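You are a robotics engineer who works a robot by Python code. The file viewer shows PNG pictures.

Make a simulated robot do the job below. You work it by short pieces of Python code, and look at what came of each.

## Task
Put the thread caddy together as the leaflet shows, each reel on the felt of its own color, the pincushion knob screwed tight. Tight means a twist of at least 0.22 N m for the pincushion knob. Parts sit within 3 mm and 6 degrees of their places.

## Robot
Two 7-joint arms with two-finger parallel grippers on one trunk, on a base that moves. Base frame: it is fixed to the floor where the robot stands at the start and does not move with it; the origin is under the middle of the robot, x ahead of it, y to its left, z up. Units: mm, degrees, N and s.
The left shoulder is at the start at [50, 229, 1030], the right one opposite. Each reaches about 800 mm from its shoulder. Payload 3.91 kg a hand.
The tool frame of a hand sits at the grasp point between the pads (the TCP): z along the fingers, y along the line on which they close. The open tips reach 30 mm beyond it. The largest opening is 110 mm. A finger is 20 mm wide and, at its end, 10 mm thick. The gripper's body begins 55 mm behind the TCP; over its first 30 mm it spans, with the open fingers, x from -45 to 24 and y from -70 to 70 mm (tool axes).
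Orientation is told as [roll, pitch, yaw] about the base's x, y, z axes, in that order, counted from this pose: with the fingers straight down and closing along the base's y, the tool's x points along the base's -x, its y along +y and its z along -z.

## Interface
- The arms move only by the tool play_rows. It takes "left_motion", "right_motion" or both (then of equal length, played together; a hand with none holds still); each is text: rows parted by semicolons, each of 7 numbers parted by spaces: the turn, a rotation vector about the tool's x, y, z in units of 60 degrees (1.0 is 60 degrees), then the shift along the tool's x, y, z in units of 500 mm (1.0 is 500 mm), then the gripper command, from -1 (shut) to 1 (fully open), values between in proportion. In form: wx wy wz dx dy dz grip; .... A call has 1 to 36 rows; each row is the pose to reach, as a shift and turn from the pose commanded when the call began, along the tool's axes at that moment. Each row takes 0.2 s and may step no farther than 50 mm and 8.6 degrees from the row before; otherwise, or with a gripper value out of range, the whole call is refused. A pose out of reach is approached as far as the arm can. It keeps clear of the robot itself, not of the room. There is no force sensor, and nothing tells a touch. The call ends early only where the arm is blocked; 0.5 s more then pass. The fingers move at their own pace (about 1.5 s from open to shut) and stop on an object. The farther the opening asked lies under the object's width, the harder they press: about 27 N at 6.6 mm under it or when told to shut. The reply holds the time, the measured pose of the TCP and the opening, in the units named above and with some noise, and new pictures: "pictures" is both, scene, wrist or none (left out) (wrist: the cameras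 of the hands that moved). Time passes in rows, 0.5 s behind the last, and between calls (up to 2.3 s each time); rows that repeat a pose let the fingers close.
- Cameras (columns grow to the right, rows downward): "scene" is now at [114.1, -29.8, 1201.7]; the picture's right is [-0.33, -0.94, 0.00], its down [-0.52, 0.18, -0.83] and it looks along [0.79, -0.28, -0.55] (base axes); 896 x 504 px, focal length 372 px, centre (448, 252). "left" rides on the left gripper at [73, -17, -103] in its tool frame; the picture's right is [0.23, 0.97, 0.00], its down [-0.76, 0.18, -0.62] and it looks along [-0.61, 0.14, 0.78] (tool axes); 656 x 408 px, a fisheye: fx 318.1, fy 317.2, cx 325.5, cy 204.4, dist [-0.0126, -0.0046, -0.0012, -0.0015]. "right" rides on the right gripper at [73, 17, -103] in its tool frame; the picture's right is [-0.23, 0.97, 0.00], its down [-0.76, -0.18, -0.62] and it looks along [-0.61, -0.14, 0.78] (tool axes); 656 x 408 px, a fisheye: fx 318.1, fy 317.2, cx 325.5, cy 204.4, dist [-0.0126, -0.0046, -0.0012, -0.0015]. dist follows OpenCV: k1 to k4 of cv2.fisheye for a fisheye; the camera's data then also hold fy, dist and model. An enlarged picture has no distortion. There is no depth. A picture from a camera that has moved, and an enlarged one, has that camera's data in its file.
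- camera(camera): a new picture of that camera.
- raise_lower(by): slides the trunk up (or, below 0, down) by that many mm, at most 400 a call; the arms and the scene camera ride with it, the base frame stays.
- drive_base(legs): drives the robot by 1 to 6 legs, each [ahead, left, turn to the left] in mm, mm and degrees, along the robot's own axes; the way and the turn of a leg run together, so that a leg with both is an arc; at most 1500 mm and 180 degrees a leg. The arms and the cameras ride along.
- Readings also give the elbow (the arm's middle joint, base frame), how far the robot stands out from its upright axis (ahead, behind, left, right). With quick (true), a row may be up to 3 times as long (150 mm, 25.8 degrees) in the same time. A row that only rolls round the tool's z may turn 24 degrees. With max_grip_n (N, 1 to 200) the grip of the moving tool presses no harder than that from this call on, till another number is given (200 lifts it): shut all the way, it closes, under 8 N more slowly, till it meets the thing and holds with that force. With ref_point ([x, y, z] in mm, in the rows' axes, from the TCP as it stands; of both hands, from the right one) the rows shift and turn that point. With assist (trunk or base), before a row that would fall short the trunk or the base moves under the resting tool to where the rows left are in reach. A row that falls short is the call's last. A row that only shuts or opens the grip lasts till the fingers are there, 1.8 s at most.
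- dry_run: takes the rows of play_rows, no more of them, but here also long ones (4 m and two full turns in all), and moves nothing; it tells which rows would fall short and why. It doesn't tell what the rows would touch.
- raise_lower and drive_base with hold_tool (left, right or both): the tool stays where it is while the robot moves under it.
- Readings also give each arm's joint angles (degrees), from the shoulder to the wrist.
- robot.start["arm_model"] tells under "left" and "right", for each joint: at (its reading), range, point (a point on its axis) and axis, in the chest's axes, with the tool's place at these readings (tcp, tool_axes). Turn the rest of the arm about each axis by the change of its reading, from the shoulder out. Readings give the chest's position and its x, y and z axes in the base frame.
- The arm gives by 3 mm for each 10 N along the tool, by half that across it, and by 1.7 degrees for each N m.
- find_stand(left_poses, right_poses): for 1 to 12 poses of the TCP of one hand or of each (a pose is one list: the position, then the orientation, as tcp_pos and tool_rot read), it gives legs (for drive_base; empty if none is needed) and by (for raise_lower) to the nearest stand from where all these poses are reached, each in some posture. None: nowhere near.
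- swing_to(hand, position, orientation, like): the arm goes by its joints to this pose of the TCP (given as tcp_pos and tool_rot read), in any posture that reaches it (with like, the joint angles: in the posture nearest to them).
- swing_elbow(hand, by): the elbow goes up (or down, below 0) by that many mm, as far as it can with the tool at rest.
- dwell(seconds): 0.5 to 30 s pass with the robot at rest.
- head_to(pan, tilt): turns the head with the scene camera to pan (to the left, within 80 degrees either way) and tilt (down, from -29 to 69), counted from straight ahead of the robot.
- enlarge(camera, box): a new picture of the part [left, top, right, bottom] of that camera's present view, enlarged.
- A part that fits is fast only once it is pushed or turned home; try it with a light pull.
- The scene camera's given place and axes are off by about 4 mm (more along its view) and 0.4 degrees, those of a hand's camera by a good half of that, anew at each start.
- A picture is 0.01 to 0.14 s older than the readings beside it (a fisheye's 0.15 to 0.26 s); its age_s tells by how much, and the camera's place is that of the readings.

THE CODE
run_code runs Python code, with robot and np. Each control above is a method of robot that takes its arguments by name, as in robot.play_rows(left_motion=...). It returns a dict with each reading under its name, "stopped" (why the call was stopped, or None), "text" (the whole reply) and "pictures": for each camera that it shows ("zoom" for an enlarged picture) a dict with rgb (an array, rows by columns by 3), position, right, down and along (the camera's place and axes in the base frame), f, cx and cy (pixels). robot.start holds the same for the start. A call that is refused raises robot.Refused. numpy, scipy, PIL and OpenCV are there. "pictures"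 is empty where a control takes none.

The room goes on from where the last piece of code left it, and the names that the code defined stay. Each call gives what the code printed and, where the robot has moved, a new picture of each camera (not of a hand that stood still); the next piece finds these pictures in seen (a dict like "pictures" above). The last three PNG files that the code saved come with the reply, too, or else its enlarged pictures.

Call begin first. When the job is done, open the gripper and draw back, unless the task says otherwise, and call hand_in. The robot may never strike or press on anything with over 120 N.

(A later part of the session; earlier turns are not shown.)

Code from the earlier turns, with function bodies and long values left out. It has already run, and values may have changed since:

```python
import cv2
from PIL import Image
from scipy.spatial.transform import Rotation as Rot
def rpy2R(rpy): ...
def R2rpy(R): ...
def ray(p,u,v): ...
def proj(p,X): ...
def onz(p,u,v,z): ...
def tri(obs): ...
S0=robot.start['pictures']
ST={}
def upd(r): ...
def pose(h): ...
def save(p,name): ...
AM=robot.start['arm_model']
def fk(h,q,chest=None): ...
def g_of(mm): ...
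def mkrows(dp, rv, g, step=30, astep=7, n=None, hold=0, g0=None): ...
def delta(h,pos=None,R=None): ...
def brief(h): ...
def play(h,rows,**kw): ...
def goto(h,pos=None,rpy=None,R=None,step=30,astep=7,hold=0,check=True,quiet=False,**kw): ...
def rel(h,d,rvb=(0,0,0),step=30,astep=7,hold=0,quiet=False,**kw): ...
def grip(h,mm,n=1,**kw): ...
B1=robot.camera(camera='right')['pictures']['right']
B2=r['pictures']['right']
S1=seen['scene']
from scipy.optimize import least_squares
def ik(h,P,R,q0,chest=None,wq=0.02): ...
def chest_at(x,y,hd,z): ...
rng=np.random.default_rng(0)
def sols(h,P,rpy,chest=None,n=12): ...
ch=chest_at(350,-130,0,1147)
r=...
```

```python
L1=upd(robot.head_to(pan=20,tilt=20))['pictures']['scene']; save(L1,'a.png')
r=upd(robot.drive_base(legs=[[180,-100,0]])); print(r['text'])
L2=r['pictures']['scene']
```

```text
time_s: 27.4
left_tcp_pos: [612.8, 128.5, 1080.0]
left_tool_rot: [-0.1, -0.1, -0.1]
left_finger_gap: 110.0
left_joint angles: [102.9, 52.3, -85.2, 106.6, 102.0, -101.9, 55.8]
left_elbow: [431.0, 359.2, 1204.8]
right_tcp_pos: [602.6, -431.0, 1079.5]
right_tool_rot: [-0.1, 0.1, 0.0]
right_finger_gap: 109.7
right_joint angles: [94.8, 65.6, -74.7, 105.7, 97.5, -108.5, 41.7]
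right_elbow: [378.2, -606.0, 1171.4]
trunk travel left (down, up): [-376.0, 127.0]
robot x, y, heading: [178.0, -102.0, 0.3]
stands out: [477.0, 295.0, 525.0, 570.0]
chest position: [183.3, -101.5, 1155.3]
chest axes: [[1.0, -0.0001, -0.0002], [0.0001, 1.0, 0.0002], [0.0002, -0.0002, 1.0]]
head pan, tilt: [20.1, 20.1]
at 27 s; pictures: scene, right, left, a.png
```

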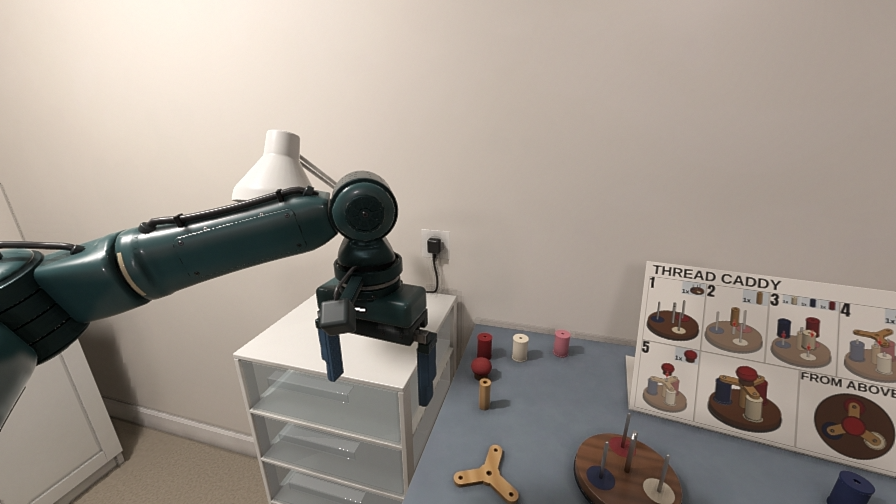

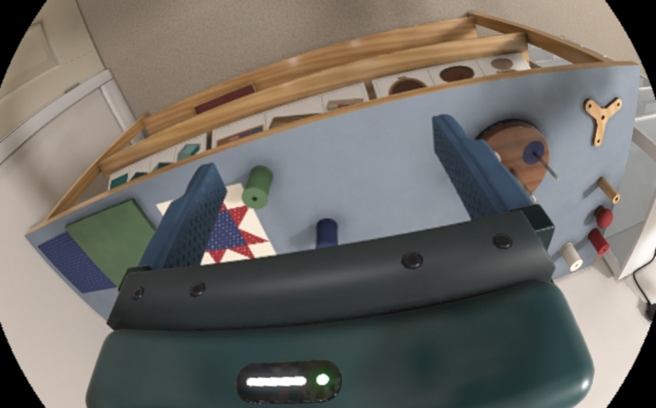

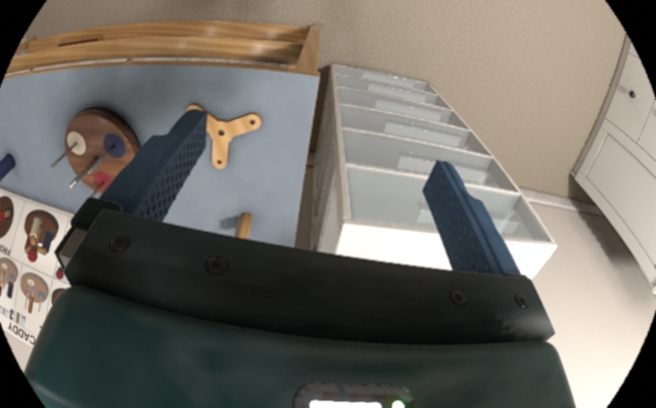

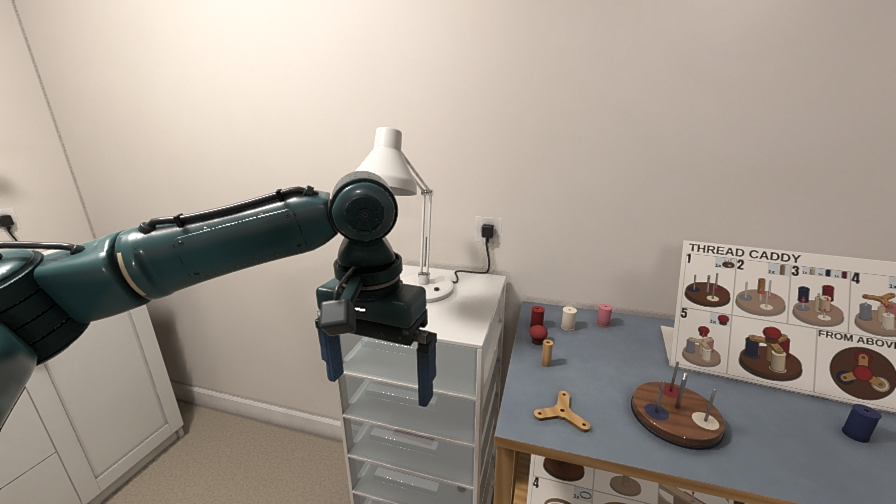

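```python
print('lamp top',tri([(L1,388,128),(L2,283,131)]))
print('lamp joint',tri([(L1,406,159),(L2,302,158)]))
print('drawer top FL',tri([(L1,478,348),(L2,405,390)]))
print('sleeve top',tri([(L1,547,342),(L2,485,381)]))
print('red top',tri([(L1,537,309),(L2,485,336)]))
print('cream top',tri([(L1,569,309),(L2,520,337)]))
print('spider',tri([(L1,563,411),(L2,490,472)]))
```

```text
lamp top (array([ 830.91,  423.38, 1325.28]), [0.52, 0.52])
lamp joint (array([ 814.05,  376.63, 1275.19]), [7.94, 7.94])
drawer top FL (array([838.7 , 219.36, 836.59]), [2.29, 2.29])
sleeve top (array([899.72,  70.43, 851.01]), [0.23, 0.23])
red top (array([1071.57,  115.12,  841.33]), [0.04, 0.04])
cream top (array([1074.77,   30.91,  855.39]), [0.2, 0.2])
spider (array([746.38,  19.33, 799.69]), [0.72, 0.72])
at 27 s; pictures: none, as the robot has not moved
```

```python
r=upd(robot.head_to(pan=0,tilt=45))
r=upd(robot.drive_base(legs=[[190,0,0]])); print(r['text'])
```

```text
time_s: 30.5
left_tcp_pos: [800.2, 127.2, 1079.8]
left_tool_rot: [-0.1, -0.1, -0.1]
left_finger_gap: 110.0
left_joint angles: [102.9, 52.2, -85.2, 106.6, 102.0, -101.9, 55.8]
left_elbow: [620.2, 359.6, 1204.1]
right_tcp_pos: [789.6, -431.4, 1079.4]
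right_tool_rot: [-0.1, 0.1, 0.0]
right_finger_gap: 109.7
right_joint angles: [94.8, 65.6, -74.7, 105.7, 97.5, -108.5, 41.7]
right_elbow: [565.7, -603.7, 1173.0]
trunk travel left (down, up): [-376.0, 127.0]
robot x, y, heading: [370.0, -101.5, -0.1]
stands out: [477.0, 295.0, 526.0, 570.0]
chest position: [369.1, -102.4, 1155.4]
chest axes: [[1.0, 0.0, -0.0004], [0.0, 1.0, 0.0], [0.0004, 0.0, 1.0]]
head pan, tilt: [0.0, 45.0]
at 31 s; pictures: scene, right, left
```

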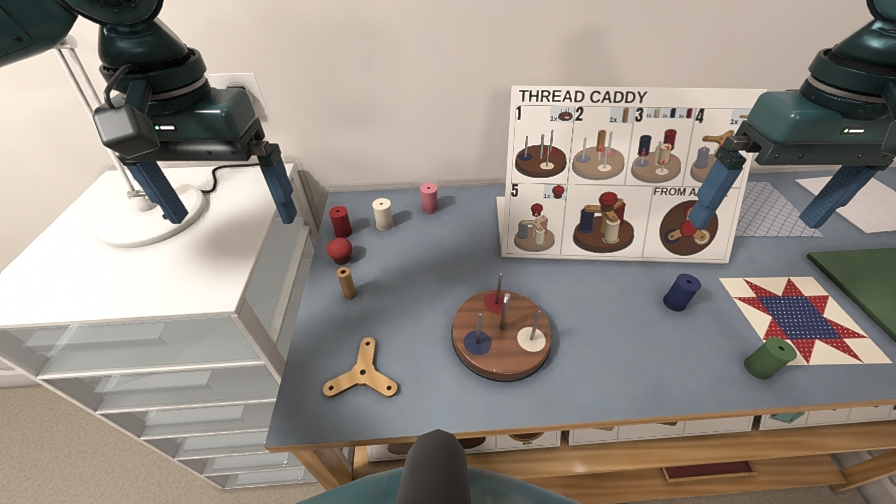

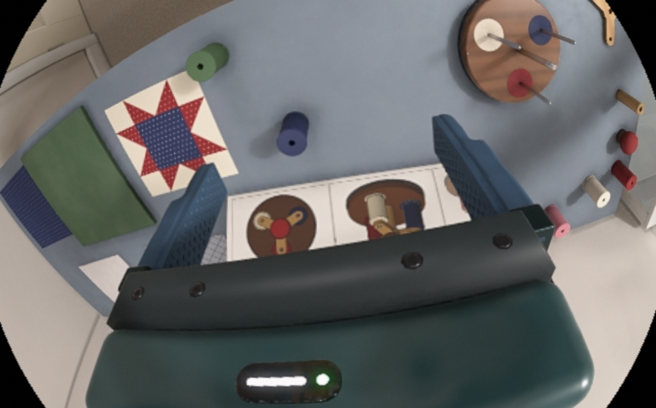

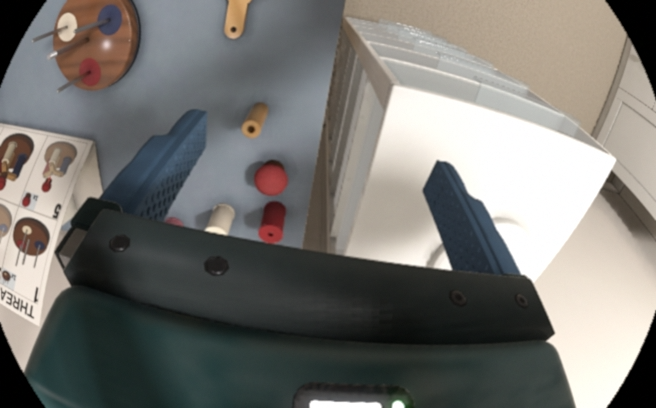

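```python
import time
Sc,Rc_,Lc=seen['scene'],seen['right'],seen['left']
F={}
for n,obs in dict(sleeve=[(Sc,343,271),(Lc,251,129),(Rc_,640,108)],red=[(Sc,338,211),(Lc,271,235),(Rc_,630,183)],cream=[(Sc,381,203),(Rc_,604,200)],pink=[(Sc,429,187),(Rc_,563,229)],
   blue=[(Sc,689,282),(Rc_,291,143)],green=[(Sc,781,349),(Rc_,200,66)],sp1=[(Sc,369,343),(Lc,233,29)],
   tipR=[(Sc,500,273),(Rc_,550,104),(Lc,59,90)],tipB=[(Sc,480,314),(Rc_,575,43)],tipC=[(Sc,539,308),(Rc_,523,52),(Lc,35,40)],post=[(Sc,506,295),(Rc_,556,68),(Lc,52,56)],
   feltC=[(Sc,531,340),(Rc_,489,35),(Lc,67,27)],feltB=[(Sc,477,343),(Rc_,541,30),(Lc,110,20)],feltR=[(Sc,497,302),(Rc_,520,83),(Lc,88,72)]).items():
    X,e=tri(obs);F[n]=X;print(n,X,e)
z=F['sp1'][2]
F['sp0']=onz(Sc,362.5,372,z);F['sp2']=onz(Sc,330.5,388,z);F['sp3']=onz(Sc,390,388,z)
print(F['sp0'],F['sp2'],F['sp3'])
t=time.time()
z=robot.enlarge(camera='scene',box=[440,260,570,390]);print(time.time()-t,z['pictures']['zoom']['rgb'].shape,z['text'])
z=robot.enlarge(camera='left',box=[215,95,295,175]);print(z['pictures']['zoom']['rgb'].shape,z['pictures']['zoom']['f'])
```

```text
sleeve [892.26  65.52 855.04] [4.66, 3.27, 2.07]
red [1058.3   109.38  848.49] [5.13, 3.97, 1.81]
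cream [1084.8    33.42  846.89] [0.5, 0.5]
pink [1133.43  -62.33  849.23] [1.49, 1.49]
blue [ 877.3  -494.86  845.68] [1.24, 1.24]
green [ 755.34 -568.35  843.98] [1.39, 1.39]
sp1 [786.49  17.42 809.63] [1.72, 1.72]
tipR [ 855.12 -184.44  892.34] [4.16, 3.89, 3.91]
tipB [ 785.34 -146.    885.96] [1.06, 1.06]
tipC [ 789.54 -228.55  893.77] [1.47, 5.64, 5.06]
post [ 808.43 -185.81  899.64] [2.85, 3.97, 3.29]
feltC [ 786.76 -230.98  820.91] [4.76, 4.18, 3.65]
feltB [ 781.43 -149.15  820.31] [4.34, 3.61, 3.32]
feltR [ 853.82 -186.67  824.33] [4.94, 3.4, 3.62]
[737.65  20.66 809.63] [713.86  61.33 809.63] [713.84 -21.46 809.63]
1.5097792148590088 (504, 896, 3) 3.88 times; it has an f, cx and cy of its own
(656, 656, 3) 2316.0
at 31 s; pictures: 040_zoom.png, 041_zoom.png
```

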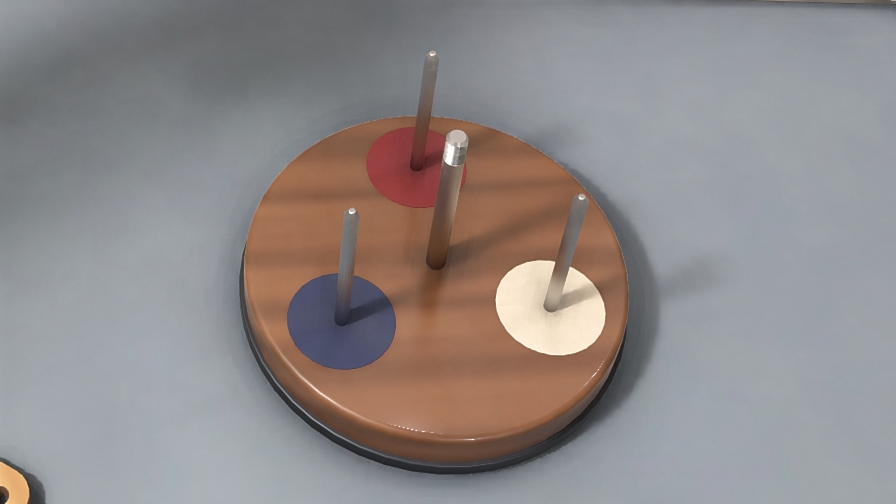

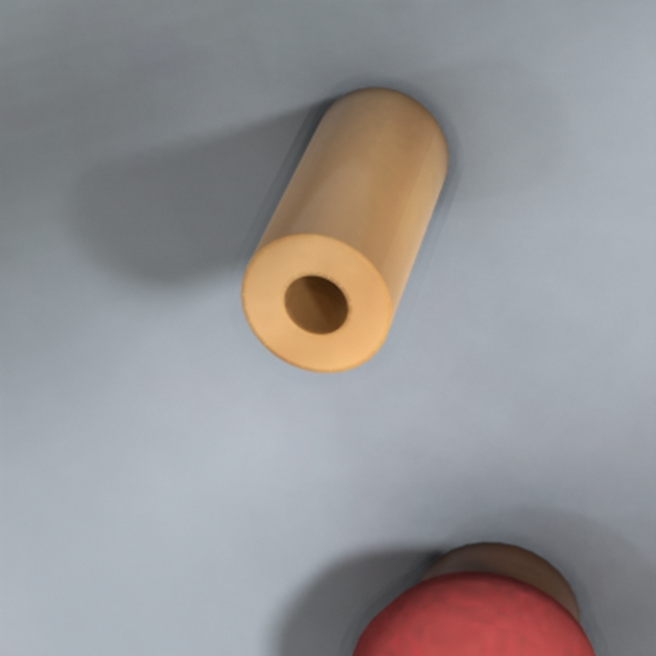

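```python
from scipy import ndimage as ndi
CAL={'left':np.zeros(6),'right':np.zeros(6),'scene':np.zeros(6)}
def cor(p,c=None):
    if c is None: c=CAL[p['cam']]
    raw=p.get('raw',p)
    M=np.array([raw['right'],raw['down'],raw['along']],float).T
    U,_,Vt=np.linalg.svd(M);M=U@Vt
    M2=M@Rot.from_rotvec(c[3:],degrees=True).as_matrix()
    q=dict(p);q['raw']={k:raw[k] for k in('position','right','down','along')}
    q['position']=np.array(raw['position'],float)+M@c[:3];q['right'],q['down'],q['along']=M2.T
    return q
def pic(cam):
    p=dict(robot.camera(camera=cam)['pictures'][cam]);p['cam']=cam;return cor(p)
def zoombox(cam,box):
    p=dict(robot.enlarge(camera=cam,box=[float(b) for b in box])['pictures']['zoom']);p['cam']=cam;return cor(p)
def zoom(p,X,half=None):
    cam=p['cam'];u,v=proj(p,X);H,W=p['rgb'].shape[:2]
    if cam=='scene': hw=half or 74;hh=hw*504/896
    else: hw=hh=half or 50
    u=np.clip(u,hw,W-hw);v=np.clip(v,hh,H-hh)
    return zoombox(cam,[round(u-hw),round(v-hh),round(u+hw),round(v+hh)])
def projN(p,X):
    X=np.array(X,float)-p['position'];c=np.stack([X@p['right'],X@p['down'],X@p['along']],-1)
    if p.get('dist') is not None:
        r=np.hypot(c[...,0],c[...,1])+1e-12; th=np.arctan2(r,c[...,2]); k=p['dist']
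        td=th*(1+k[0]*th**2+k[1]*th**4+k[2]*th**6+k[3]*th**8)
        return np.stack([p['cx']+p['f']*td*c[...,0]/r,p['cy']+p['fy']*td*c[...,1]/r],-1)
    return np.stack([p['cx']+p['f']*c[...,0]/c[...,2],p['cy']+p.get('fy',p['f'])*c[...,1]/c[...,2]],-1)
def rect(p,X,half,res=0.1):
    n=int(half/res);a=np.arange(-n,n+1)*res
    # picture: up = +x, left = +y
    P=np.stack([X[0]-a[:,None]+0*a[None,:],X[1]-a[None,:]+0*a[:,None],np.full((len(a),len(a)),X[2])],-1)
    uv=projN(p,P).astype(np.float32)
    return cv2.remap(p['rgb'],uv[...,0],uv[...,1],cv2.INTER_LINEAR),n
def findcirc(p,X,r,search=6,sign=1,res=0.1,rtol=0.7):
    # sign 1: darker inside; 0: any edge
    im,n=rect(p,X,r+search+3,res)
    g=ndi.gaussian_filter(np.log(im.astype(float)+12),(2,2,0))
    th=np.linspace(0,2*np.pi,72,endpoint=False);cs=np.stack([np.cos(th),np.sin(th)],1)
    gy=np.gradient(g,axis=0);gx=np.gradient(g,axis=1)
    s=int(search/res);best=None
    for rr in np.arange(r-rtol,r+rtol+.01,0.35):
        acc=np.zeros((2*s+1,2*s+1))
        for c,sn in cs[::2]:
            dx=int(round(c*rr/res));dy=int(round(sn*rr/res))
            sl=(slice(n+dy-s,n+dy+s+1),slice(n+dx-s,n+dx+s+1))
            d=gx[sl]*c+gy[sl]*sn
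            d=d.mean(-1)*sign if sign else np.linalg.norm(d,axis=-1)
            acc+=np.clip(d,-0.02,0.02)
        i,j=np.unravel_index(acc.argmax(),acc.shape)
        if best is None or acc[i,j]>best[0]: best=(acc[i,j],n+j-s,n+i-s,rr/res)
    sc,cx,cy,rr=best
    gl=ndi.gaussian_filter(im.astype(float),(1.5,1.5,0))
    for w in (8,5):
        t=np.arange(-w,w+.01,0.25);pts=[]
        for c,sn in cs:
            pr=np.stack([ndi.map_coordinates(gl[...,k],[cy+sn*(rr+t),cx+c*(rr+t)],order=3,prefilter=False) for k in range(3)],-1)
            d=np.gradient(pr,axis=0);d=d.mean(-1)*sign if sign else np.linalg.norm(d,axis=-1)
            k=d.argmax();pts.append([cx+c*(rr+t[k]),cy+sn*(rr+t[k])])
        pts=np.array(pts)
        sres=least_squares(lambda a:np.hypot(pts[:,0]-a[0],pts[:,1]-a[1])-a[2],[cx,cy,rr],loss='cauchy',f_scale=1.0)
        cx,cy,rr=sres.x
    err=np.median(np.abs(sres.fun))*res
    Y=np.array([X[0]-(cy-n)*res,X[1]-(cx-n)*res,X[2]])
    v=np.ascontiguousarray(im.copy());cv2.circle(v,(int(cx*16),int(cy*16)),int(rr*16),(0,255,0),1,cv2.LINE_AA,4)
    return dict(X=Y,r=rr*res,err=err,score=sc/36/0.02,uv=projN(p,Y),vis=v)
def montage(ims,name,size=180,cols=6,labels=None):
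    rows=(len(ims)+cols-1)//cols;M=np.zeros((rows*size,cols*size,3),np.uint8)
    for i,im in enumerate(ims):
        t=cv2.resize(im,(size,size),interpolation=cv2.INTER_AREA)
        if labels: cv2.putText(t,labels[i],(2,13),cv2.FONT_HERSHEY_SIMPLEX,0.42,(255,255,0),1)
        M[i//cols*size:(i//cols+1)*size,i%cols*size:(i%cols+1)*size]=t
    Image.fromarray(M).save(name)
RAD=dict(sleeve=4.4,red=3.3,cream=3.3,pink=3.3,blue=3.3,green=3.3,sp0=4.4,sp1=3.3,sp2=3.3,sp3=3.3,feltC=17.5,feltB=17.5,feltR=17.5)
p=pic('scene');ims=[];lab=[];OBS=[]
t=time.time()
for n in RAD:
    z=zoom(p,F[n]);c=findcirc(z,F[n],RAD[n],search=9,sign=0 if 'felt' in n else 1,rtol=1.05)
    print(n,c['X'],round(c['r'],2),round(c['err'],3),round(c['score'],2),z['position']);ims.append(c['vis']);lab.append(n)
print(time.time()-t)
montage(ims,'a.png',labels=lab)
for i in range(3):
    q=pic('left');print(q['position'],list(q['raw']['along']),q['age_s'])
```

```text
sleeve [890.03  69.4  855.04] 4.64 0.026 1.0 [ 481.8 -102.1 1310.1]
red [1055.34  114.11  848.49] 3.7 0.048 1.0 [ 481.8 -102.1 1310.1]
cream [1081.58   32.04  846.89] 3.74 0.026 1.0 [ 481.8 -102.1 1310.1]
pink [1132.78  -61.62  849.23] 3.73 0.029 1.0 [ 481.8 -102.1 1310.1]
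blue [ 876.47 -495.42  845.68] 3.79 0.052 1.0 [ 481.8 -102.1 1310.1]
green [ 755.47 -570.61  843.98] 3.83 0.026 1.0 [ 481.8 -102.1 1310.1]
sp0 [737.39  20.27 809.63] 4.66 0.02 1.0 [ 481.8 -102.1 1310.1]
sp1 [784.05  20.21 809.63] 3.75 0.024 1.0 [ 481.8 -102.1 1310.1]
sp2 [714.09  60.64 809.63] 3.77 0.01 1.0 [ 481.8 -102.1 1310.1]
sp3 [713.38 -19.23 809.63] 2.84 0.11 1.0 [ 481.8 -102.1 1310.1]
feltC [ 777.5  -239.29  820.91] 16.56 0.268 0.48 [ 481.8 -102.1 1310.1]
feltB [ 776.29 -145.51  820.31] 18.46 0.272 0.43 [ 481.8 -102.1 1310.1]
feltR [ 847.68 -179.23  824.33] 18.31 0.204 0.6 [ 481.8 -102.1 1310.1]
29.76680612564087
[ 726.2  111.9 1181.6] [np.float64(0.6092), np.float64(0.1388), np.float64(-0.7808)] 0.217
[ 726.2  111.9 1181.6] [np.float64(0.6092), np.float64(0.1388), np.float64(-0.7808)] 0.217
[ 726.2  111.9 1181.6] [np.float64(0.6092), np.float64(0.1388), np.float64(-0.7808)] 0.217
at 31 s; pictures: a.png
```

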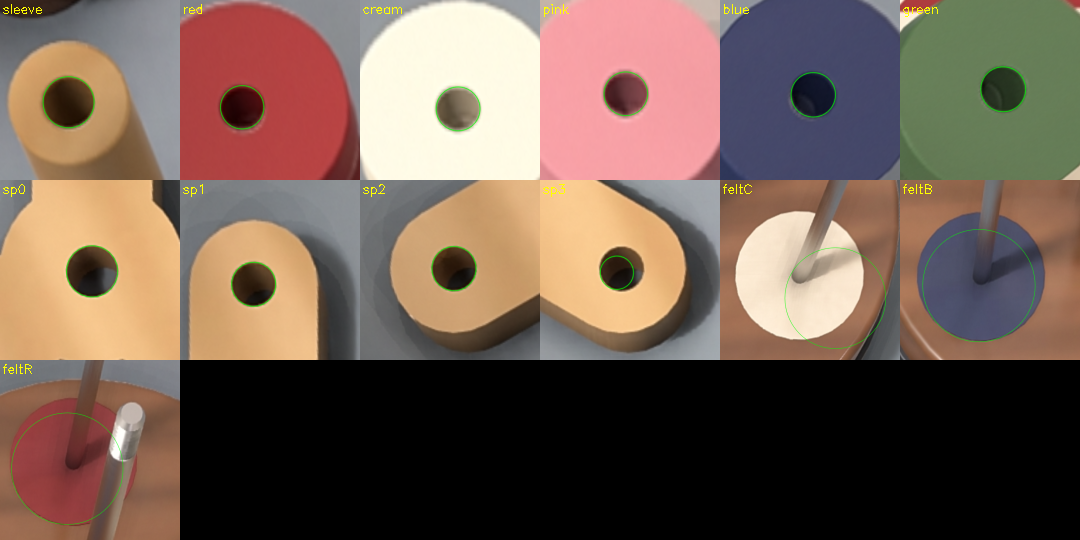

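```python
RAD=dict(sleeve=4.65,red=3.75,cream=3.75,pink=3.75,blue=3.75,green=3.75,sp0=4.65,sp1=3.75,sp2=3.75,sp3=3.75,feltC=21,feltB=21,feltR=21)
MASK={}
m=np.ones((408,656),np.uint8)
cv2.fillPoly(m,[np.array([(100,200),(150,135),(190,108),(208,112),(205,150),(165,222)]),np.array([(422,190),(437,160),(452,163),(490,215),(520,275),(450,270)]),np.array([(0,408),(55,255),(85,198),(130,213),(300,248),(525,277),(560,340),(580,408)])],0);MASK['left']=m
m=np.ones((408,656),np.uint8)
cv2.fillPoly(m,[np.array([(140,268),(170,205),(200,165),(215,163),(228,192),(200,265)]),np.array([(432,116),(448,113),(490,145),(535,205),(470,220),(435,155)]),np.array([(80,408),(108,320),(122,270),(350,243),(540,203),(556,225),(600,408)])],0);MASK['right']=m
for k in MASK:
    MASK[k][:3]=0;MASK[k][:,:3]=0;MASK[k][:,-3:]=0
    MASK[k]=cv2.distanceTransform(MASK[k],cv2.DIST_L2,3)
def visible(p,X,r):
    d=X-p['position'];dist=np.linalg.norm(d)
    if d@p['along']<0.5*dist or -d[2]<0.45*dist: return False
    u,v=proj(p,X);H,W=p['rgb'].shape[:2]
    if not(10<u<W-10 and 10<v<H-10): return False
    if p['cam']=='scene': return True
    return MASK[p['cam']][int(v),int(u)]>p['f']*(r+2)/dist and dist<480
def strip(z): return {k:v for k,v in z.items() if k!='rgb'}
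VIEW=[0]
def survey(cam,names,search=7,ims=None,lab=None):
    p=pic(cam);VIEW[0]+=1;out={}
    for n in names:
        if not visible(p,F[n],RAD[n]): continue
        dist=np.linalg.norm(F[n]-p['position'])
        half=None if cam=='scene' else int(np.clip(p['f']*(RAD[n]+search+4)/dist*1.15,45,130))
        z=zoom(p,F[n],half);c=findcirc(z,F[n],RAD[n],search=search,sign=0 if 'felt' in n else 1,rtol=0.7 if 'felt' in n else 0.35)
        ok=c['score']>0.7 and c['err']<0.12
        if ok: OBS.append(dict(n=n,p=strip(z),uv=c['uv'],view=VIEW[0],cam=cam,r=c['r']/np.linalg.norm(c['X']-z['position'])));out[n]=c['X']
        if ims is not None: ims.append(c['vis']);lab.append(f"{VIEW[0]} {n} {c['r']:.1f} {'' if ok else 'BAD'}")
    return out
ims=[];lab=[]
survey('scene',['sleeve','red','cream','blue','green','sp0','sp1','sp2','sp3','feltC','feltB','feltR'],9,ims,lab)
NL=['sleeve','red','cream','sp0','sp1','sp2','sp3','feltC','feltB','feltR']
survey('left',NL,9,ims,lab)
for P,rpy in [([700,30,990],[0,0,0]),([760,-40,1000],[0,0,-50])]:
    goto('left',P,rpy);robot.dwell(seconds=0.5);print(survey('left',NL,9,ims,lab))
montage(ims,'a.png',size=150,cols=8,labels=lab)
```

```text
left [700.2, 31.1, 991.4] [0.0, -0.2, -0.1] gap 110.0 q [95.5, 44.1, -90.1, 129.4, 95.2, -90.4, 85.2] t 32.2 stopped None
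{'sp0': array([739.6 ,  16.09, 809.63]), 'sp1': array([786.54,  15.57, 809.63]), 'sp2': array([716.5 ,  56.87, 809.63]), 'sp3': array([715.69, -24.35, 809.63]), 'feltC': array([ 785.2 , -237.62,  820.91])}
left [761.2, -41.2, 998.8] [0.0, 0.3, -50.3] gap 110.0 q [95.0, 27.7, -88.6, 110.2, 95.5, -92.0, 32.3] t 34.7 stopped None
{'sleeve': array([894.39,  66.25, 855.04]), 'red': array([1064.49,  110.66,  848.49]), 'sp0': array([739.91,  18.12, 809.63]), 'sp1': array([787.17,  17.73, 809.63]), 'sp3': array([715.96, -22.49, 809.63]), 'feltC': array([ 784.67, -236.83,  820.91]), 'feltB': array([ 779.41, -153.51,  820.31]), 'feltR': array([ 852.21, -187.99,  824.33])}
at 35 s; pictures: scene, left, a.png
```

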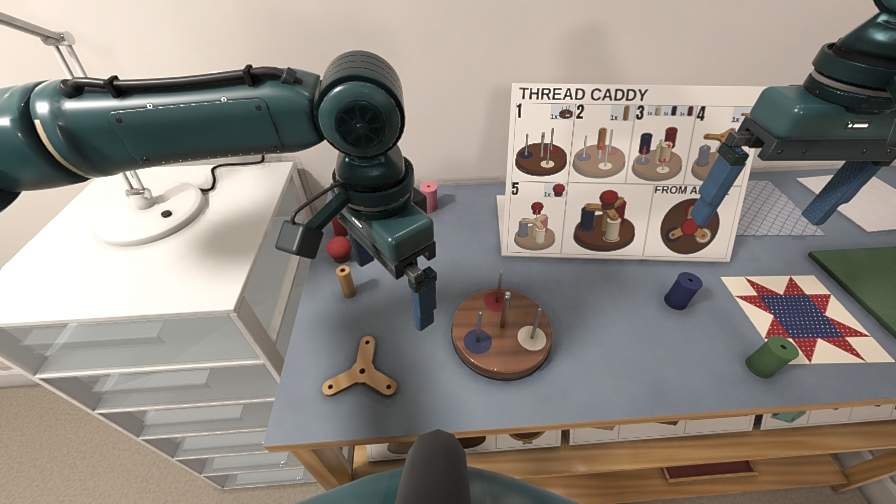

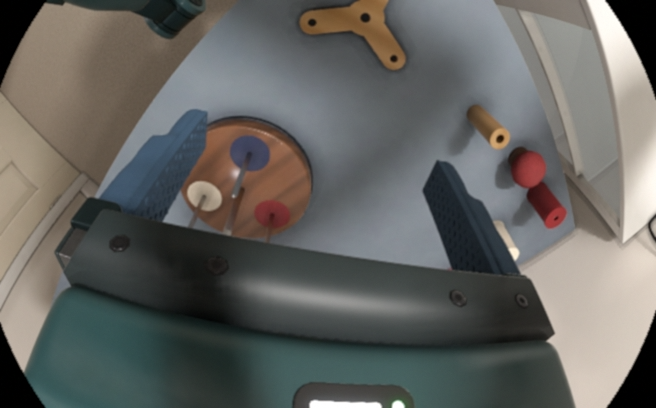

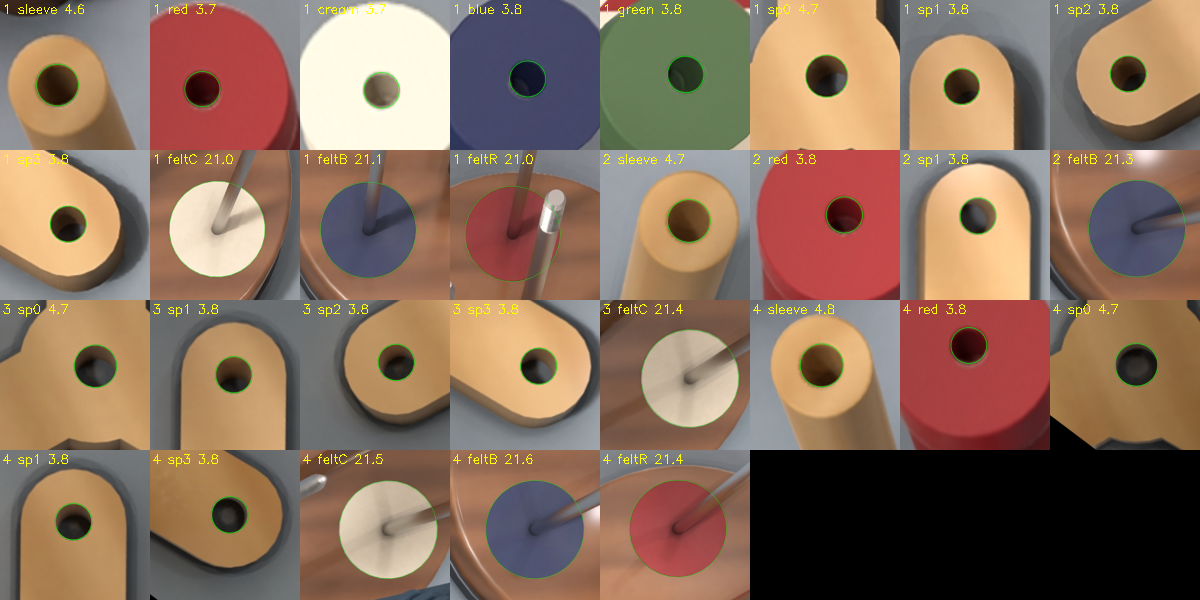

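```python
ims=[];lab=[]
for P,rpy in [([830,-110,1000],[0,0,-110]),([790,-40,990],[0,0,-170]),([830,40,970],[0,0,-90]),([880,40,960],[0,-15,-10]),([790,-20,970],[0,0,45]),([790,-150,990],[0,0,-20])]:
    try:
        goto('left',P,rpy,astep=8);upd(robot.dwell(seconds=0.5));print(survey('left',NL,9,ims,lab).keys())
    except RuntimeError as ex: print(ex)
montage(ims,'a.png',size=120,cols=10,labels=lab)
```

```text
left [829.2, -110.0, 998.4] [-0.2, 0.0, -110.0] gap 110.0 q [92.9, 12.0, -87.5, 85.6, 92.8, -93.5, -36.2] t 37.2 stopped None
dict_keys(['feltC', 'feltB', 'feltR'])
left [790.8, -37.8, 991.1] [0.1, 0.0, -170.0] gap 110.0 q [90.0, 27.0, -86.0, 104.4, 91.1, -93.7, -92.6] t 39.8 stopped None
dict_keys(['sp0', 'sp1', 'sp3', 'feltC', 'feltB', 'feltR'])
left [828.5, 39.3, 968.4] [0.0, -0.1, -90.0] gap 110.0 q [87.5, 37.7, -86.3, 101.6, 88.4, -92.3, -26.2] t 42.8 stopped None
dict_keys(['sleeve', 'red', 'sp0', 'sp1', 'sp2'])
left [880.9, 40.8, 961.4] [-0.1, -15.1, -9.7] gap 110.0 q [83.6, 38.4, -84.7, 100.9, 73.4, -83.0, 52.9] t 45.9 stopped None
dict_keys(['sleeve', 'red', 'cream'])
left [789.7, -19.7, 968.8] [0.1, 0.1, 45.2] gap 110.0 q [82.0, 29.8, -80.4, 106.4, 84.9, -97.4, 120.9] t 48.4 stopped None
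dict_keys(['sleeve', 'sp0', 'sp1', 'sp2', 'sp3'])
left [791.1, -150.2, 991.2] [0.1, 0.0, -20.2] gap 110.0 q [85.7, 6.4, -81.7, 89.3, 85.5, -97.8, 62.1] t 51.1 stopped None
dict_keys(['sleeve', 'sp0', 'sp1', 'feltC', 'feltB', 'feltR'])
at 52 s; pictures: scene, left, a.png
```

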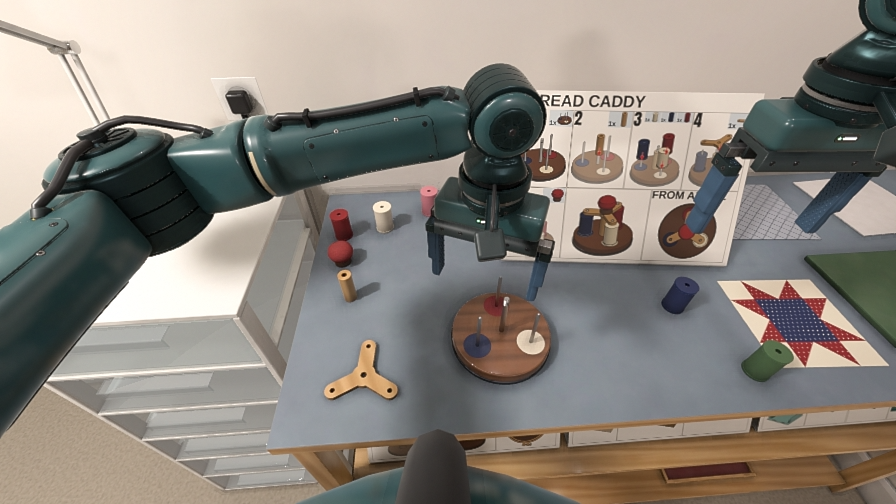

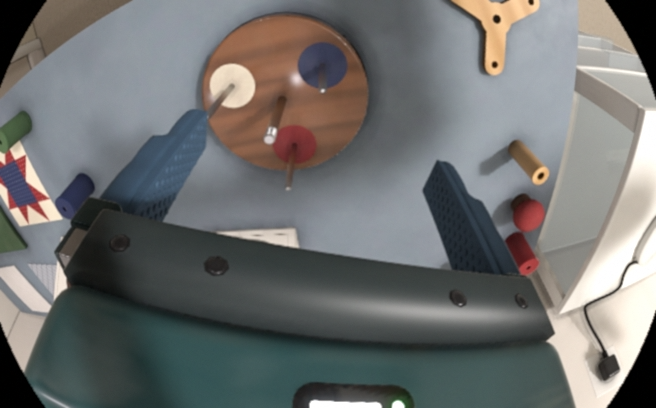

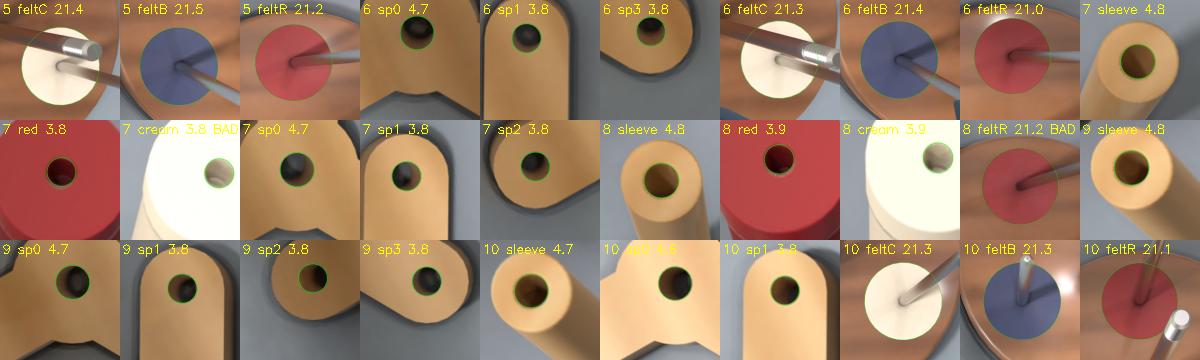

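```python
def bundle(cams,obs,verbose=True,fixcal=False):
    obs=[o for o in obs if o['cam'] in cams]
    cnt={}
    for o in obs: cnt[o['n']]=cnt.get(o['n'],0)+1
    names=[n for n in cnt if cnt[n]>=2];obs=[o for o in obs if o['n'] in names]
    def res(x,split=False):
        cal={c:(CAL[c] if fixcal else x[6*i:6*i+6]) for i,c in enumerate(cams)};P={n:x[6*len(cams)+3*i:][:3] for i,n in enumerate(names)}
        r=[]
        for o in obs:
            q=cor(o['p'],cal[o['cam']]);d=(P[o['n']]-q['position'])@q['along']
            r.append((projN(q,P[o['n']])-o['uv'])/q['f']*d)
        if split: return np.array(r)
        return np.r_[np.ravel(r),np.concatenate([x[6*i:6*i+6]*np.array([1/3]*3+[1/.3]*3)*0.25 for i in range(len(cams))])]
    x0=np.r_[np.concatenate([CAL[c] for c in cams]),np.concatenate([F[n] for n in names])]
    s=least_squares(res,x0)
    if not fixcal:
        for i,c in enumerate(cams): CAL[c]=s.x[6*i:6*i+6];print(c,CAL[c])
    for i,n in enumerate(names): F[n]=s.x[6*len(cams)+3*i:][:3];print(n,F[n],cnt[n])
    r=res(s.x,True);print('rms mm',np.sqrt((r**2).mean()))
    if verbose:
        for v in sorted(set(o['view'] for o in obs)):
            k=[i for i,o in enumerate(obs) if o['view']==v];print(v,obs[k[0]]['cam'],len(k),r[k].mean(0),r[k].std(0))
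bundle(['left'],OBS)
for a,b in [('sp0','sp1'),('sp0','sp2'),('sp0','sp3'),('sp1','sp2'),('sp2','sp3'),('sp1','sp3'),('feltC','feltB'),('feltC','feltR'),('feltR','feltB')]: print(a,b,np.linalg.norm(F[a]-F[b]).round(2))
```

```text
left [ 0.19  2.64  2.47  0.38  0.47 -0.33]
sleeve [891.28  66.2  859.73] 6
red [1052.02  109.68  856.58] 4
sp1 [789.69  18.82 807.06] 7
feltB [ 781.94 -149.05  823.92] 5
sp0 [742.3   18.87 806.9 ] 6
sp2 [718.32  59.75 807.53] 3
sp3 [718.45 -22.03 806.47] 4
feltC [ 787.52 -231.03  823.36] 5
feltR [ 855.31 -184.72  823.83] 4
rms mm 0.5551869485106119
2 left 4 [-0.11 -0.3 ] [0.33 0.62]
3 left 5 [0.23 0.65] [0.09 0.22]
4 left 8 [ 0.48 -0.34] [0.46 0.2 ]
5 left 3 [0.93 0.02] [0.15 0.13]
6 left 6 [-0.23  0.82] [0.09 0.19]
7 left 5 [-0.16 -0.27] [0.22 0.08]
8 left 2 [0.35 0.19] [0.06 0.12]
9 left 5 [-0.94 -0.56] [0.31 0.23]
10 left 6 [-0.2  -0.09] [0.45 0.31]
sp0 sp1 47.39
sp0 sp2 47.4
sp0 sp3 47.34
sp1 sp2 82.27
sp2 sp3 81.78
sp1 sp3 82.12
feltC feltB 82.18
feltC feltR 82.1
feltR feltB 81.58
at 52 s; pictures: none, as the robot has not moved
```

```python
for i in range(4):
    upd(robot.dwell(seconds=0.5));q=pic('left');z=zoom(q,F['sp1']);c=findcirc(z,F['sp1'],3.75,3);print(ST['left_tcp_pos'],ST['left_tool_rot'],q['position'],c['X'],c['uv'])
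goto('left',[780,80,1020],[0,0,0])
ims=[];lab=[]
NR=['blue','green','feltC','feltB','feltR','sp0','sp1','sp3']
for P,rpy in [([820,-470,980],[0,0,0]),([790,-340,990],[0,0,50]),([800,-230,1000],[0,0,90]),([790,-220,1000],[0,0,20]),([800,-380,980],[0,0,-40]),([820,-420,980],[0,0,-100])]:
    try:
        goto('right',P,rpy,astep=8);upd(robot.dwell(seconds=0.5));print(survey('right',NR,9,ims,lab).keys())
    except RuntimeError as ex: print(ex)
montage(ims,'a.png',size=120,cols=10,labels=lab)
bundle(['left','right'],OBS)
```

```text
[790.3, -149.4, 990.8] [0.4, 0.0, -20.0] [ 719.6  -141.45 1091.82] [789.97  18.72 807.06] [257.   390.34]
[790.3, -149.4, 990.8] [0.4, 0.0, -20.0] [ 719.6  -141.45 1091.82] [789.93  18.71 807.06] [256.86 390.46]
[790.3, -149.3, 990.7] [0.4, 0.0, -20.0] [ 719.6  -141.45 1091.82] [789.94  18.69 807.06] [256.75 390.56]
[790.3, -149.3, 990.7] [0.4, 0.0, -20.0] [ 719.6  -141.45 1091.82] [789.94  18.69 807.06] [256.74 390.55]
left [778.4, 79.2, 1019.8] [-0.2, -0.2, 0.0] gap 110.0 q [83.8, 47.5, -74.1, 114.6, 90.8, -101.6, 66.5] t 55.7 stopped None
right [819.4, -470.3, 980.4] [-0.1, 0.1, 0.0] gap 109.7 q [78.4, 67.5, -74.6, 99.8, 86.4, -95.5, 31.6] t 57.3 stopped None
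dict_keys(['blue', 'green', 'feltR'])
right [790.4, -338.8, 991.4] [-0.3, -0.3, 50.1] gap 109.7 q [81.4, 55.9, -76.3, 113.2, 87.8, -97.8, 6.4] t 59.7 stopped None
dict_keys(['blue', 'feltR', 'sp3'])
right [799.1, -230.3, 1000.5] [0.4, -0.2, 89.7] gap 109.7 q [82.8, 37.0, -77.7, 107.4, 87.3, -99.3, -20.1] t 62.0 stopped None
dict_keys(['feltC', 'feltB', 'feltR', 'sp3'])
right [789.8, -220.1, 997.9] [-0.4, -0.2, 20.0] gap 109.7 q [81.7, 35.5, -76.6, 109.1, 85.9, -100.4, 52.4] t 64.7 stopped None
dict_keys(['blue', 'feltC', 'feltB', 'feltR', 'sp0', 'sp1', 'sp3'])
right [801.5, -379.4, 979.6] [0.0, -0.1, -40.2] gap 109.7 q [77.2, 60.1, -73.9, 109.7, 85.6, -96.6, 88.6] t 67.3 stopped None
dict_keys(['blue'])
right [819.8, -421.8, 980.3] [-0.1, 0.1, -100.0] gap 109.7 q [74.5, 62.0, -70.9, 103.2, 84.3, -96.7, 139.6] t 69.7 stopped None
dict_keys(['blue', 'green'])
left [ 0.28  3.    2.79  0.44  0.41 -0.27]
right [-0.24  1.57 -2.78  0.49  0.2   0.31]
sleeve [891.48  65.93 859.64] 6
red [1052.06  109.16  856.46] 4
sp1 [789.66  18.73 807.26] 8
feltB [ 781.47 -148.6   824.74] 7
sp0 [742.4   18.84 807.36] 7
sp2 [718.49  59.74 807.71] 3
sp3 [718.99 -21.82 807.8 ] 7
feltC [ 786.79 -229.62  825.1 ] 7
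feltR [ 854.52 -184.48  823.93] 8
blue [ 870.97 -490.36  854.19] 5
green [ 750.61 -563.12  852.7 ] 2
rms mm 0.651295717603317
2 left 4 [-0.23 -0.23] [0.34 0.67]
3 left 5 [0.29 1.01] [0.08 0.27]
4 left 8 [ 0.58 -0.4 ] [0.44 0.25]
5 left 3 [ 0.27 -0.09] [0.26 0.15]
6 left 6 [-0.39  1.07] [0.27 0.41]
7 left 5 [-0.1  -0.24] [0.21 0.12]
8 left 2 [0.15 0.03] [0.09 0.13]
9 left 5 [-0.9  -0.56] [0.36 0.16]
10 left 6 [ 0.18 -0.53] [0.32 0.31]
11 right 3 [0.37 0.53] [0.24 0.44]
12 right 3 [ 0.69 -0.84] [0.6  0.53]
13 right 4 [-0.31 -1.  ] [0.5  0.18]
14 right 7 [-0.29  0.81] [0.19 0.41]
15 right 1 [ 0.11 -0.44] [0. 0.]
16 right 2 [-0.   -0.14] [0.06 0.17]
at 70 s; pictures: scene, right, left, a.png
```

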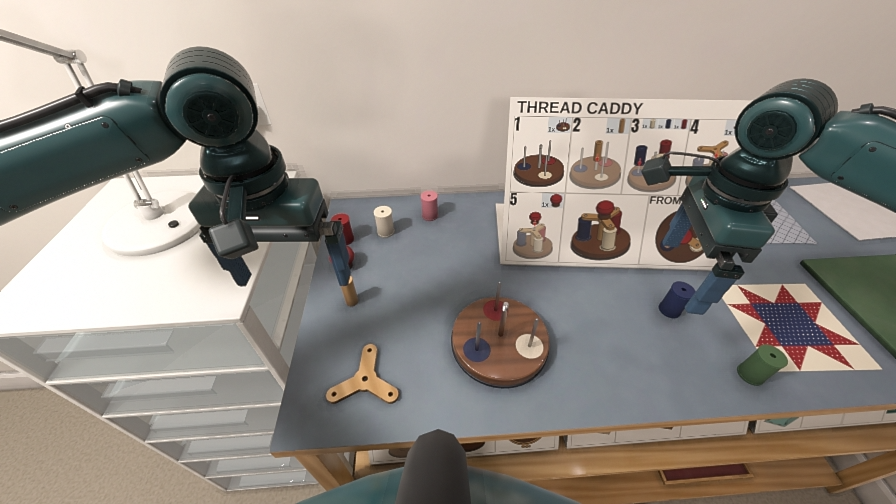

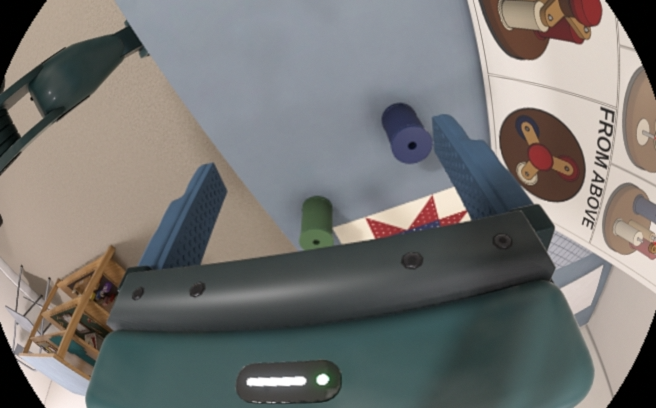

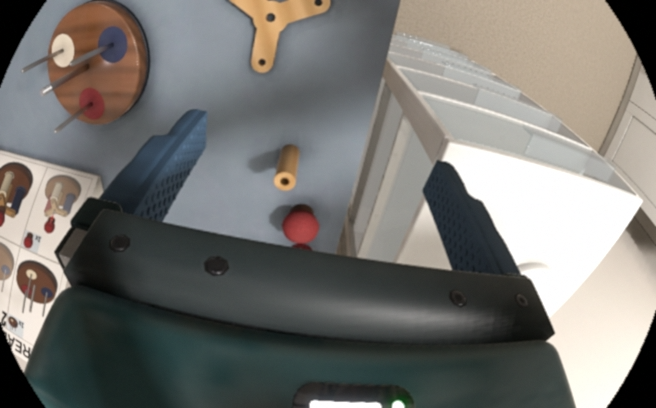

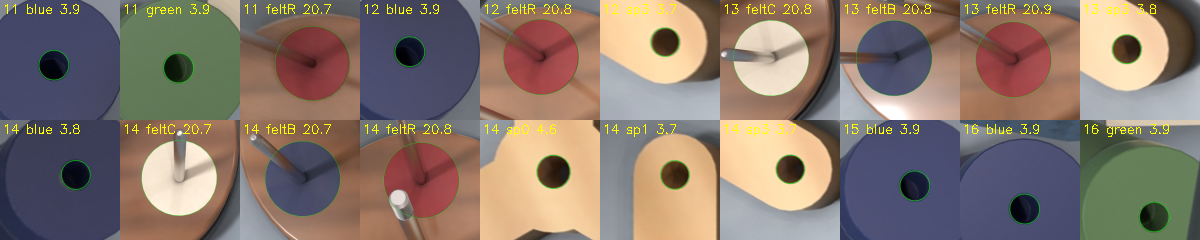

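```python
MOUNT={'left':dict(p=[73,-17,-103]),'right':dict(p=[73,17,-103])}
def toolcam(h):
    # mounting (given) of the camera in the tool frame, from a picture and the reading beside it
    r=robot.camera(camera=h);q=r['pictures'][h];P,R=pose(h)
    return R.T@(np.array(q['position'])-P),R.T@np.array([q['right'],q['down'],q['along']]).T
np.set_printoptions(precision=4,suppress=True)
for h in('left','right'):
    upd(robot.dwell(seconds=0.5));print(toolcam(h))
    q=robot.start['pictures'][h];P=np.array(robot.start[h+'_tcp_pos']);R=rpy2R(robot.start[h+'_tool_rot']);print(R.T@(np.array(q['position'])-P),R.T@np.array([q['right'],q['down'],q['along']]).T)
np.set_printoptions(precision=2,suppress=True)
def draw(p,pts,col=(0,255,0),im=None,rad=2):
    im=np.ascontiguousarray(p['rgb'].copy()) if im is None else im
    for X in pts:
        u,v=projN(p,X);cv2.circle(im,(int(u*16),int(v*16)),rad*16,col,-1,cv2.LINE_AA,4)
    return im
ims=[]
for h in('left','right'):
    p=pic(h);P,R=pose(h)
    for s in(-1,1):
        z=zoom(p,P+R@[0,s*57,22],45)
        ims.append(draw(z,[P+R@[x,s*y,30] for x in(-10,0,10) for y in (55,65)]+[P+R@[10,s*55,zz] for zz in (20,10,0)],rad=3))
montage(ims,'a.png',size=500,cols=2)
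```

```text
(array([  73.2208,  -15.5793, -102.7009]), array([[ 0.2269, -0.7614, -0.6072],
       [ 0.9739,  0.1788,  0.1397],
       [ 0.0023, -0.6231,  0.7821]]))
[  73.95    -16.6706 -102.7292] [[ 0.2266 -0.7618 -0.607 ]
 [ 0.9741  0.1777  0.1405]
 [ 0.0008 -0.623   0.7823]]
(array([  73.8384,   17.8012, -103.6713]), array([[-0.2259, -0.7616, -0.6074],
       [ 0.9741, -0.1754, -0.1423],
       [ 0.0019, -0.6238,  0.7815]]))
[  73.4   16.8 -103.4] [[-0.2282 -0.7613 -0.6069]
 [ 0.9737 -0.1781 -0.1426]
 [ 0.0004 -0.6234  0.7818]]
at 71 s; pictures: scene, a.png
```

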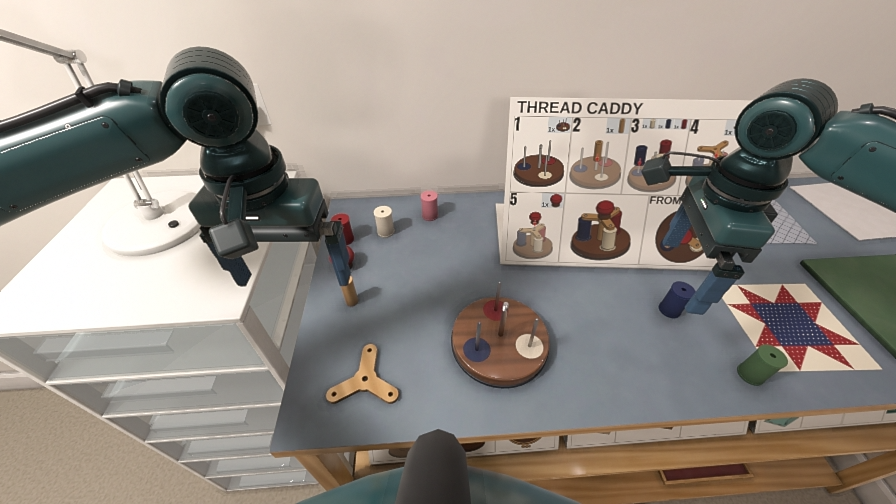

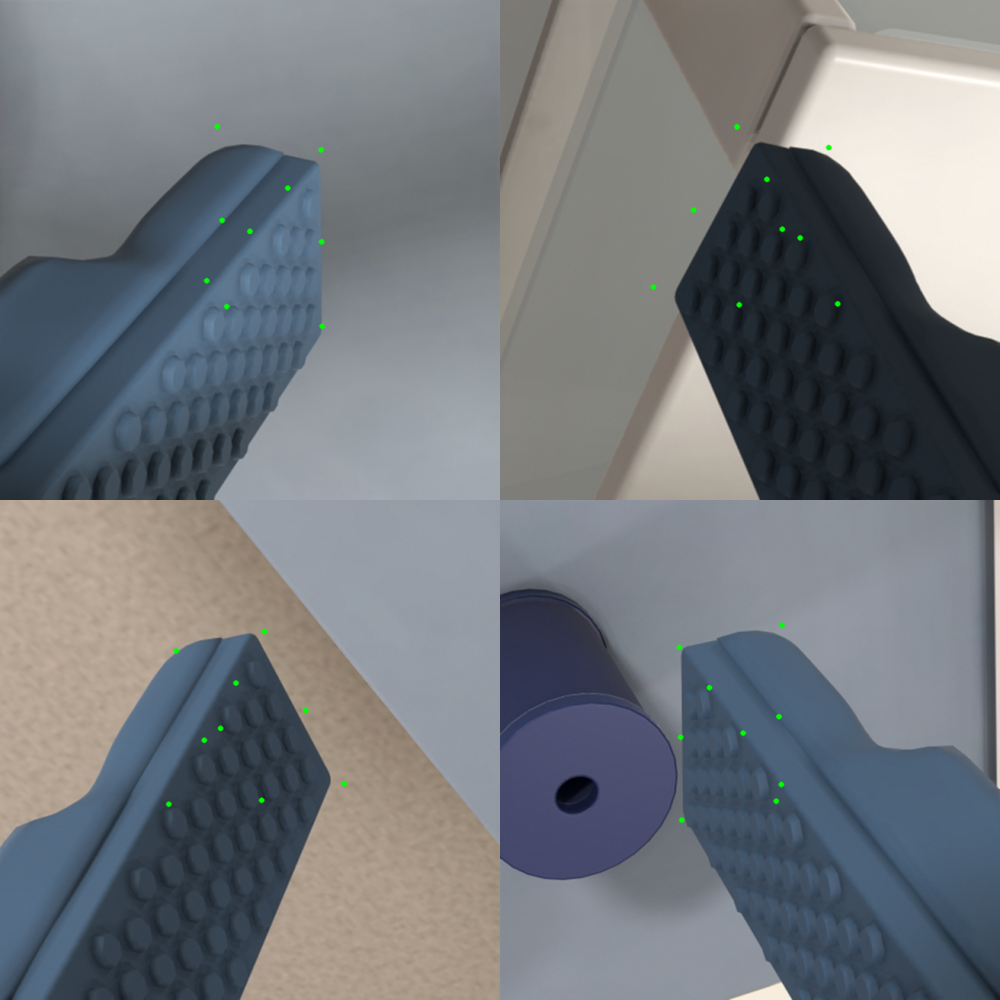

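```python
def nominal(h):
    s=1 if h=='left' else -1
    M=np.array([[s*0.2275,0.9738,0],[-0.7615,s*0.178,-0.6233],[-0.607,s*0.142,0.782]]).T
    U,_,Vt=np.linalg.svd(M);M=U@Vt
    return dict(position=np.array([73.4,-s*16.8,-103.4]),right=M[:,0],down=M[:,1],along=M[:,2])
def intool(p,c=None):
    q=dict(p);q['raw']=nominal(p['cam']);return cor(q,c)
FOBS=[]
picks={('left',-1):[(319,161),(322,333)],('left',1):[(257,141),(174,297)],('right',-1):[(254,131),(332,281)],('right',1):[(182,147),(183,318)]}
for h in('left','right'):
    p=pic(h);P,R=pose(h)
    for s in(-1,1):
        z=zoom(p,P+R@[0,s*57,22],45)
        for x,uv in zip((1,-1),picks[h,s]): FOBS.append(dict(p=strip(z),cam=h,sx=x,sy=s,gap=110,uv=(np.array(uv)+.5)*656/500-.5))
ZF={};ims=[]
for h in('left','right'):
    grip(h,24,n=3);upd(robot.dwell(seconds=0.6));print(brief(h))
    p=intool(pic(h));z=zoom(p,np.array([0,0,25.]),50);ZF[h]=z
    g=ST[h+'_finger_gap']/2
    ims.append(draw(intool(z),[[x,s*g,30] for x in(-10,10) for s in(-1,1)],rad=1))
montage(ims,'a.png',size=656,cols=2)
```

```text
left [778.7, 78.9, 1019.6] [-0.1, -0.1, 0.0] gap 24.3 q [82.9, 47.5, -74.8, 114.7, 89.8, -100.8, 66.5] t 73.4 stopped None
left [778.7, 79.0, 1019.6] [-0.1, -0.1, 0.0] gap 24.3 q [82.9, 47.5, -74.8, 114.7, 89.8, -100.8, 66.5] t 74.0 stopped None
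right [819.7, -421.7, 980.2] [0.0, 0.1, -99.9] gap 24.2 q [74.5, 62.0, -71.0, 103.3, 84.3, -96.7, 139.5] t 75.8 stopped None
right [819.7, -421.7, 980.2] [0.0, 0.1, -99.9] gap 24.2 q [74.5, 62.0, -71.0, 103.3, 84.3, -96.7, 139.5] t 76.4 stopped None
at 76 s; pictures: scene, right, left, a.png
```

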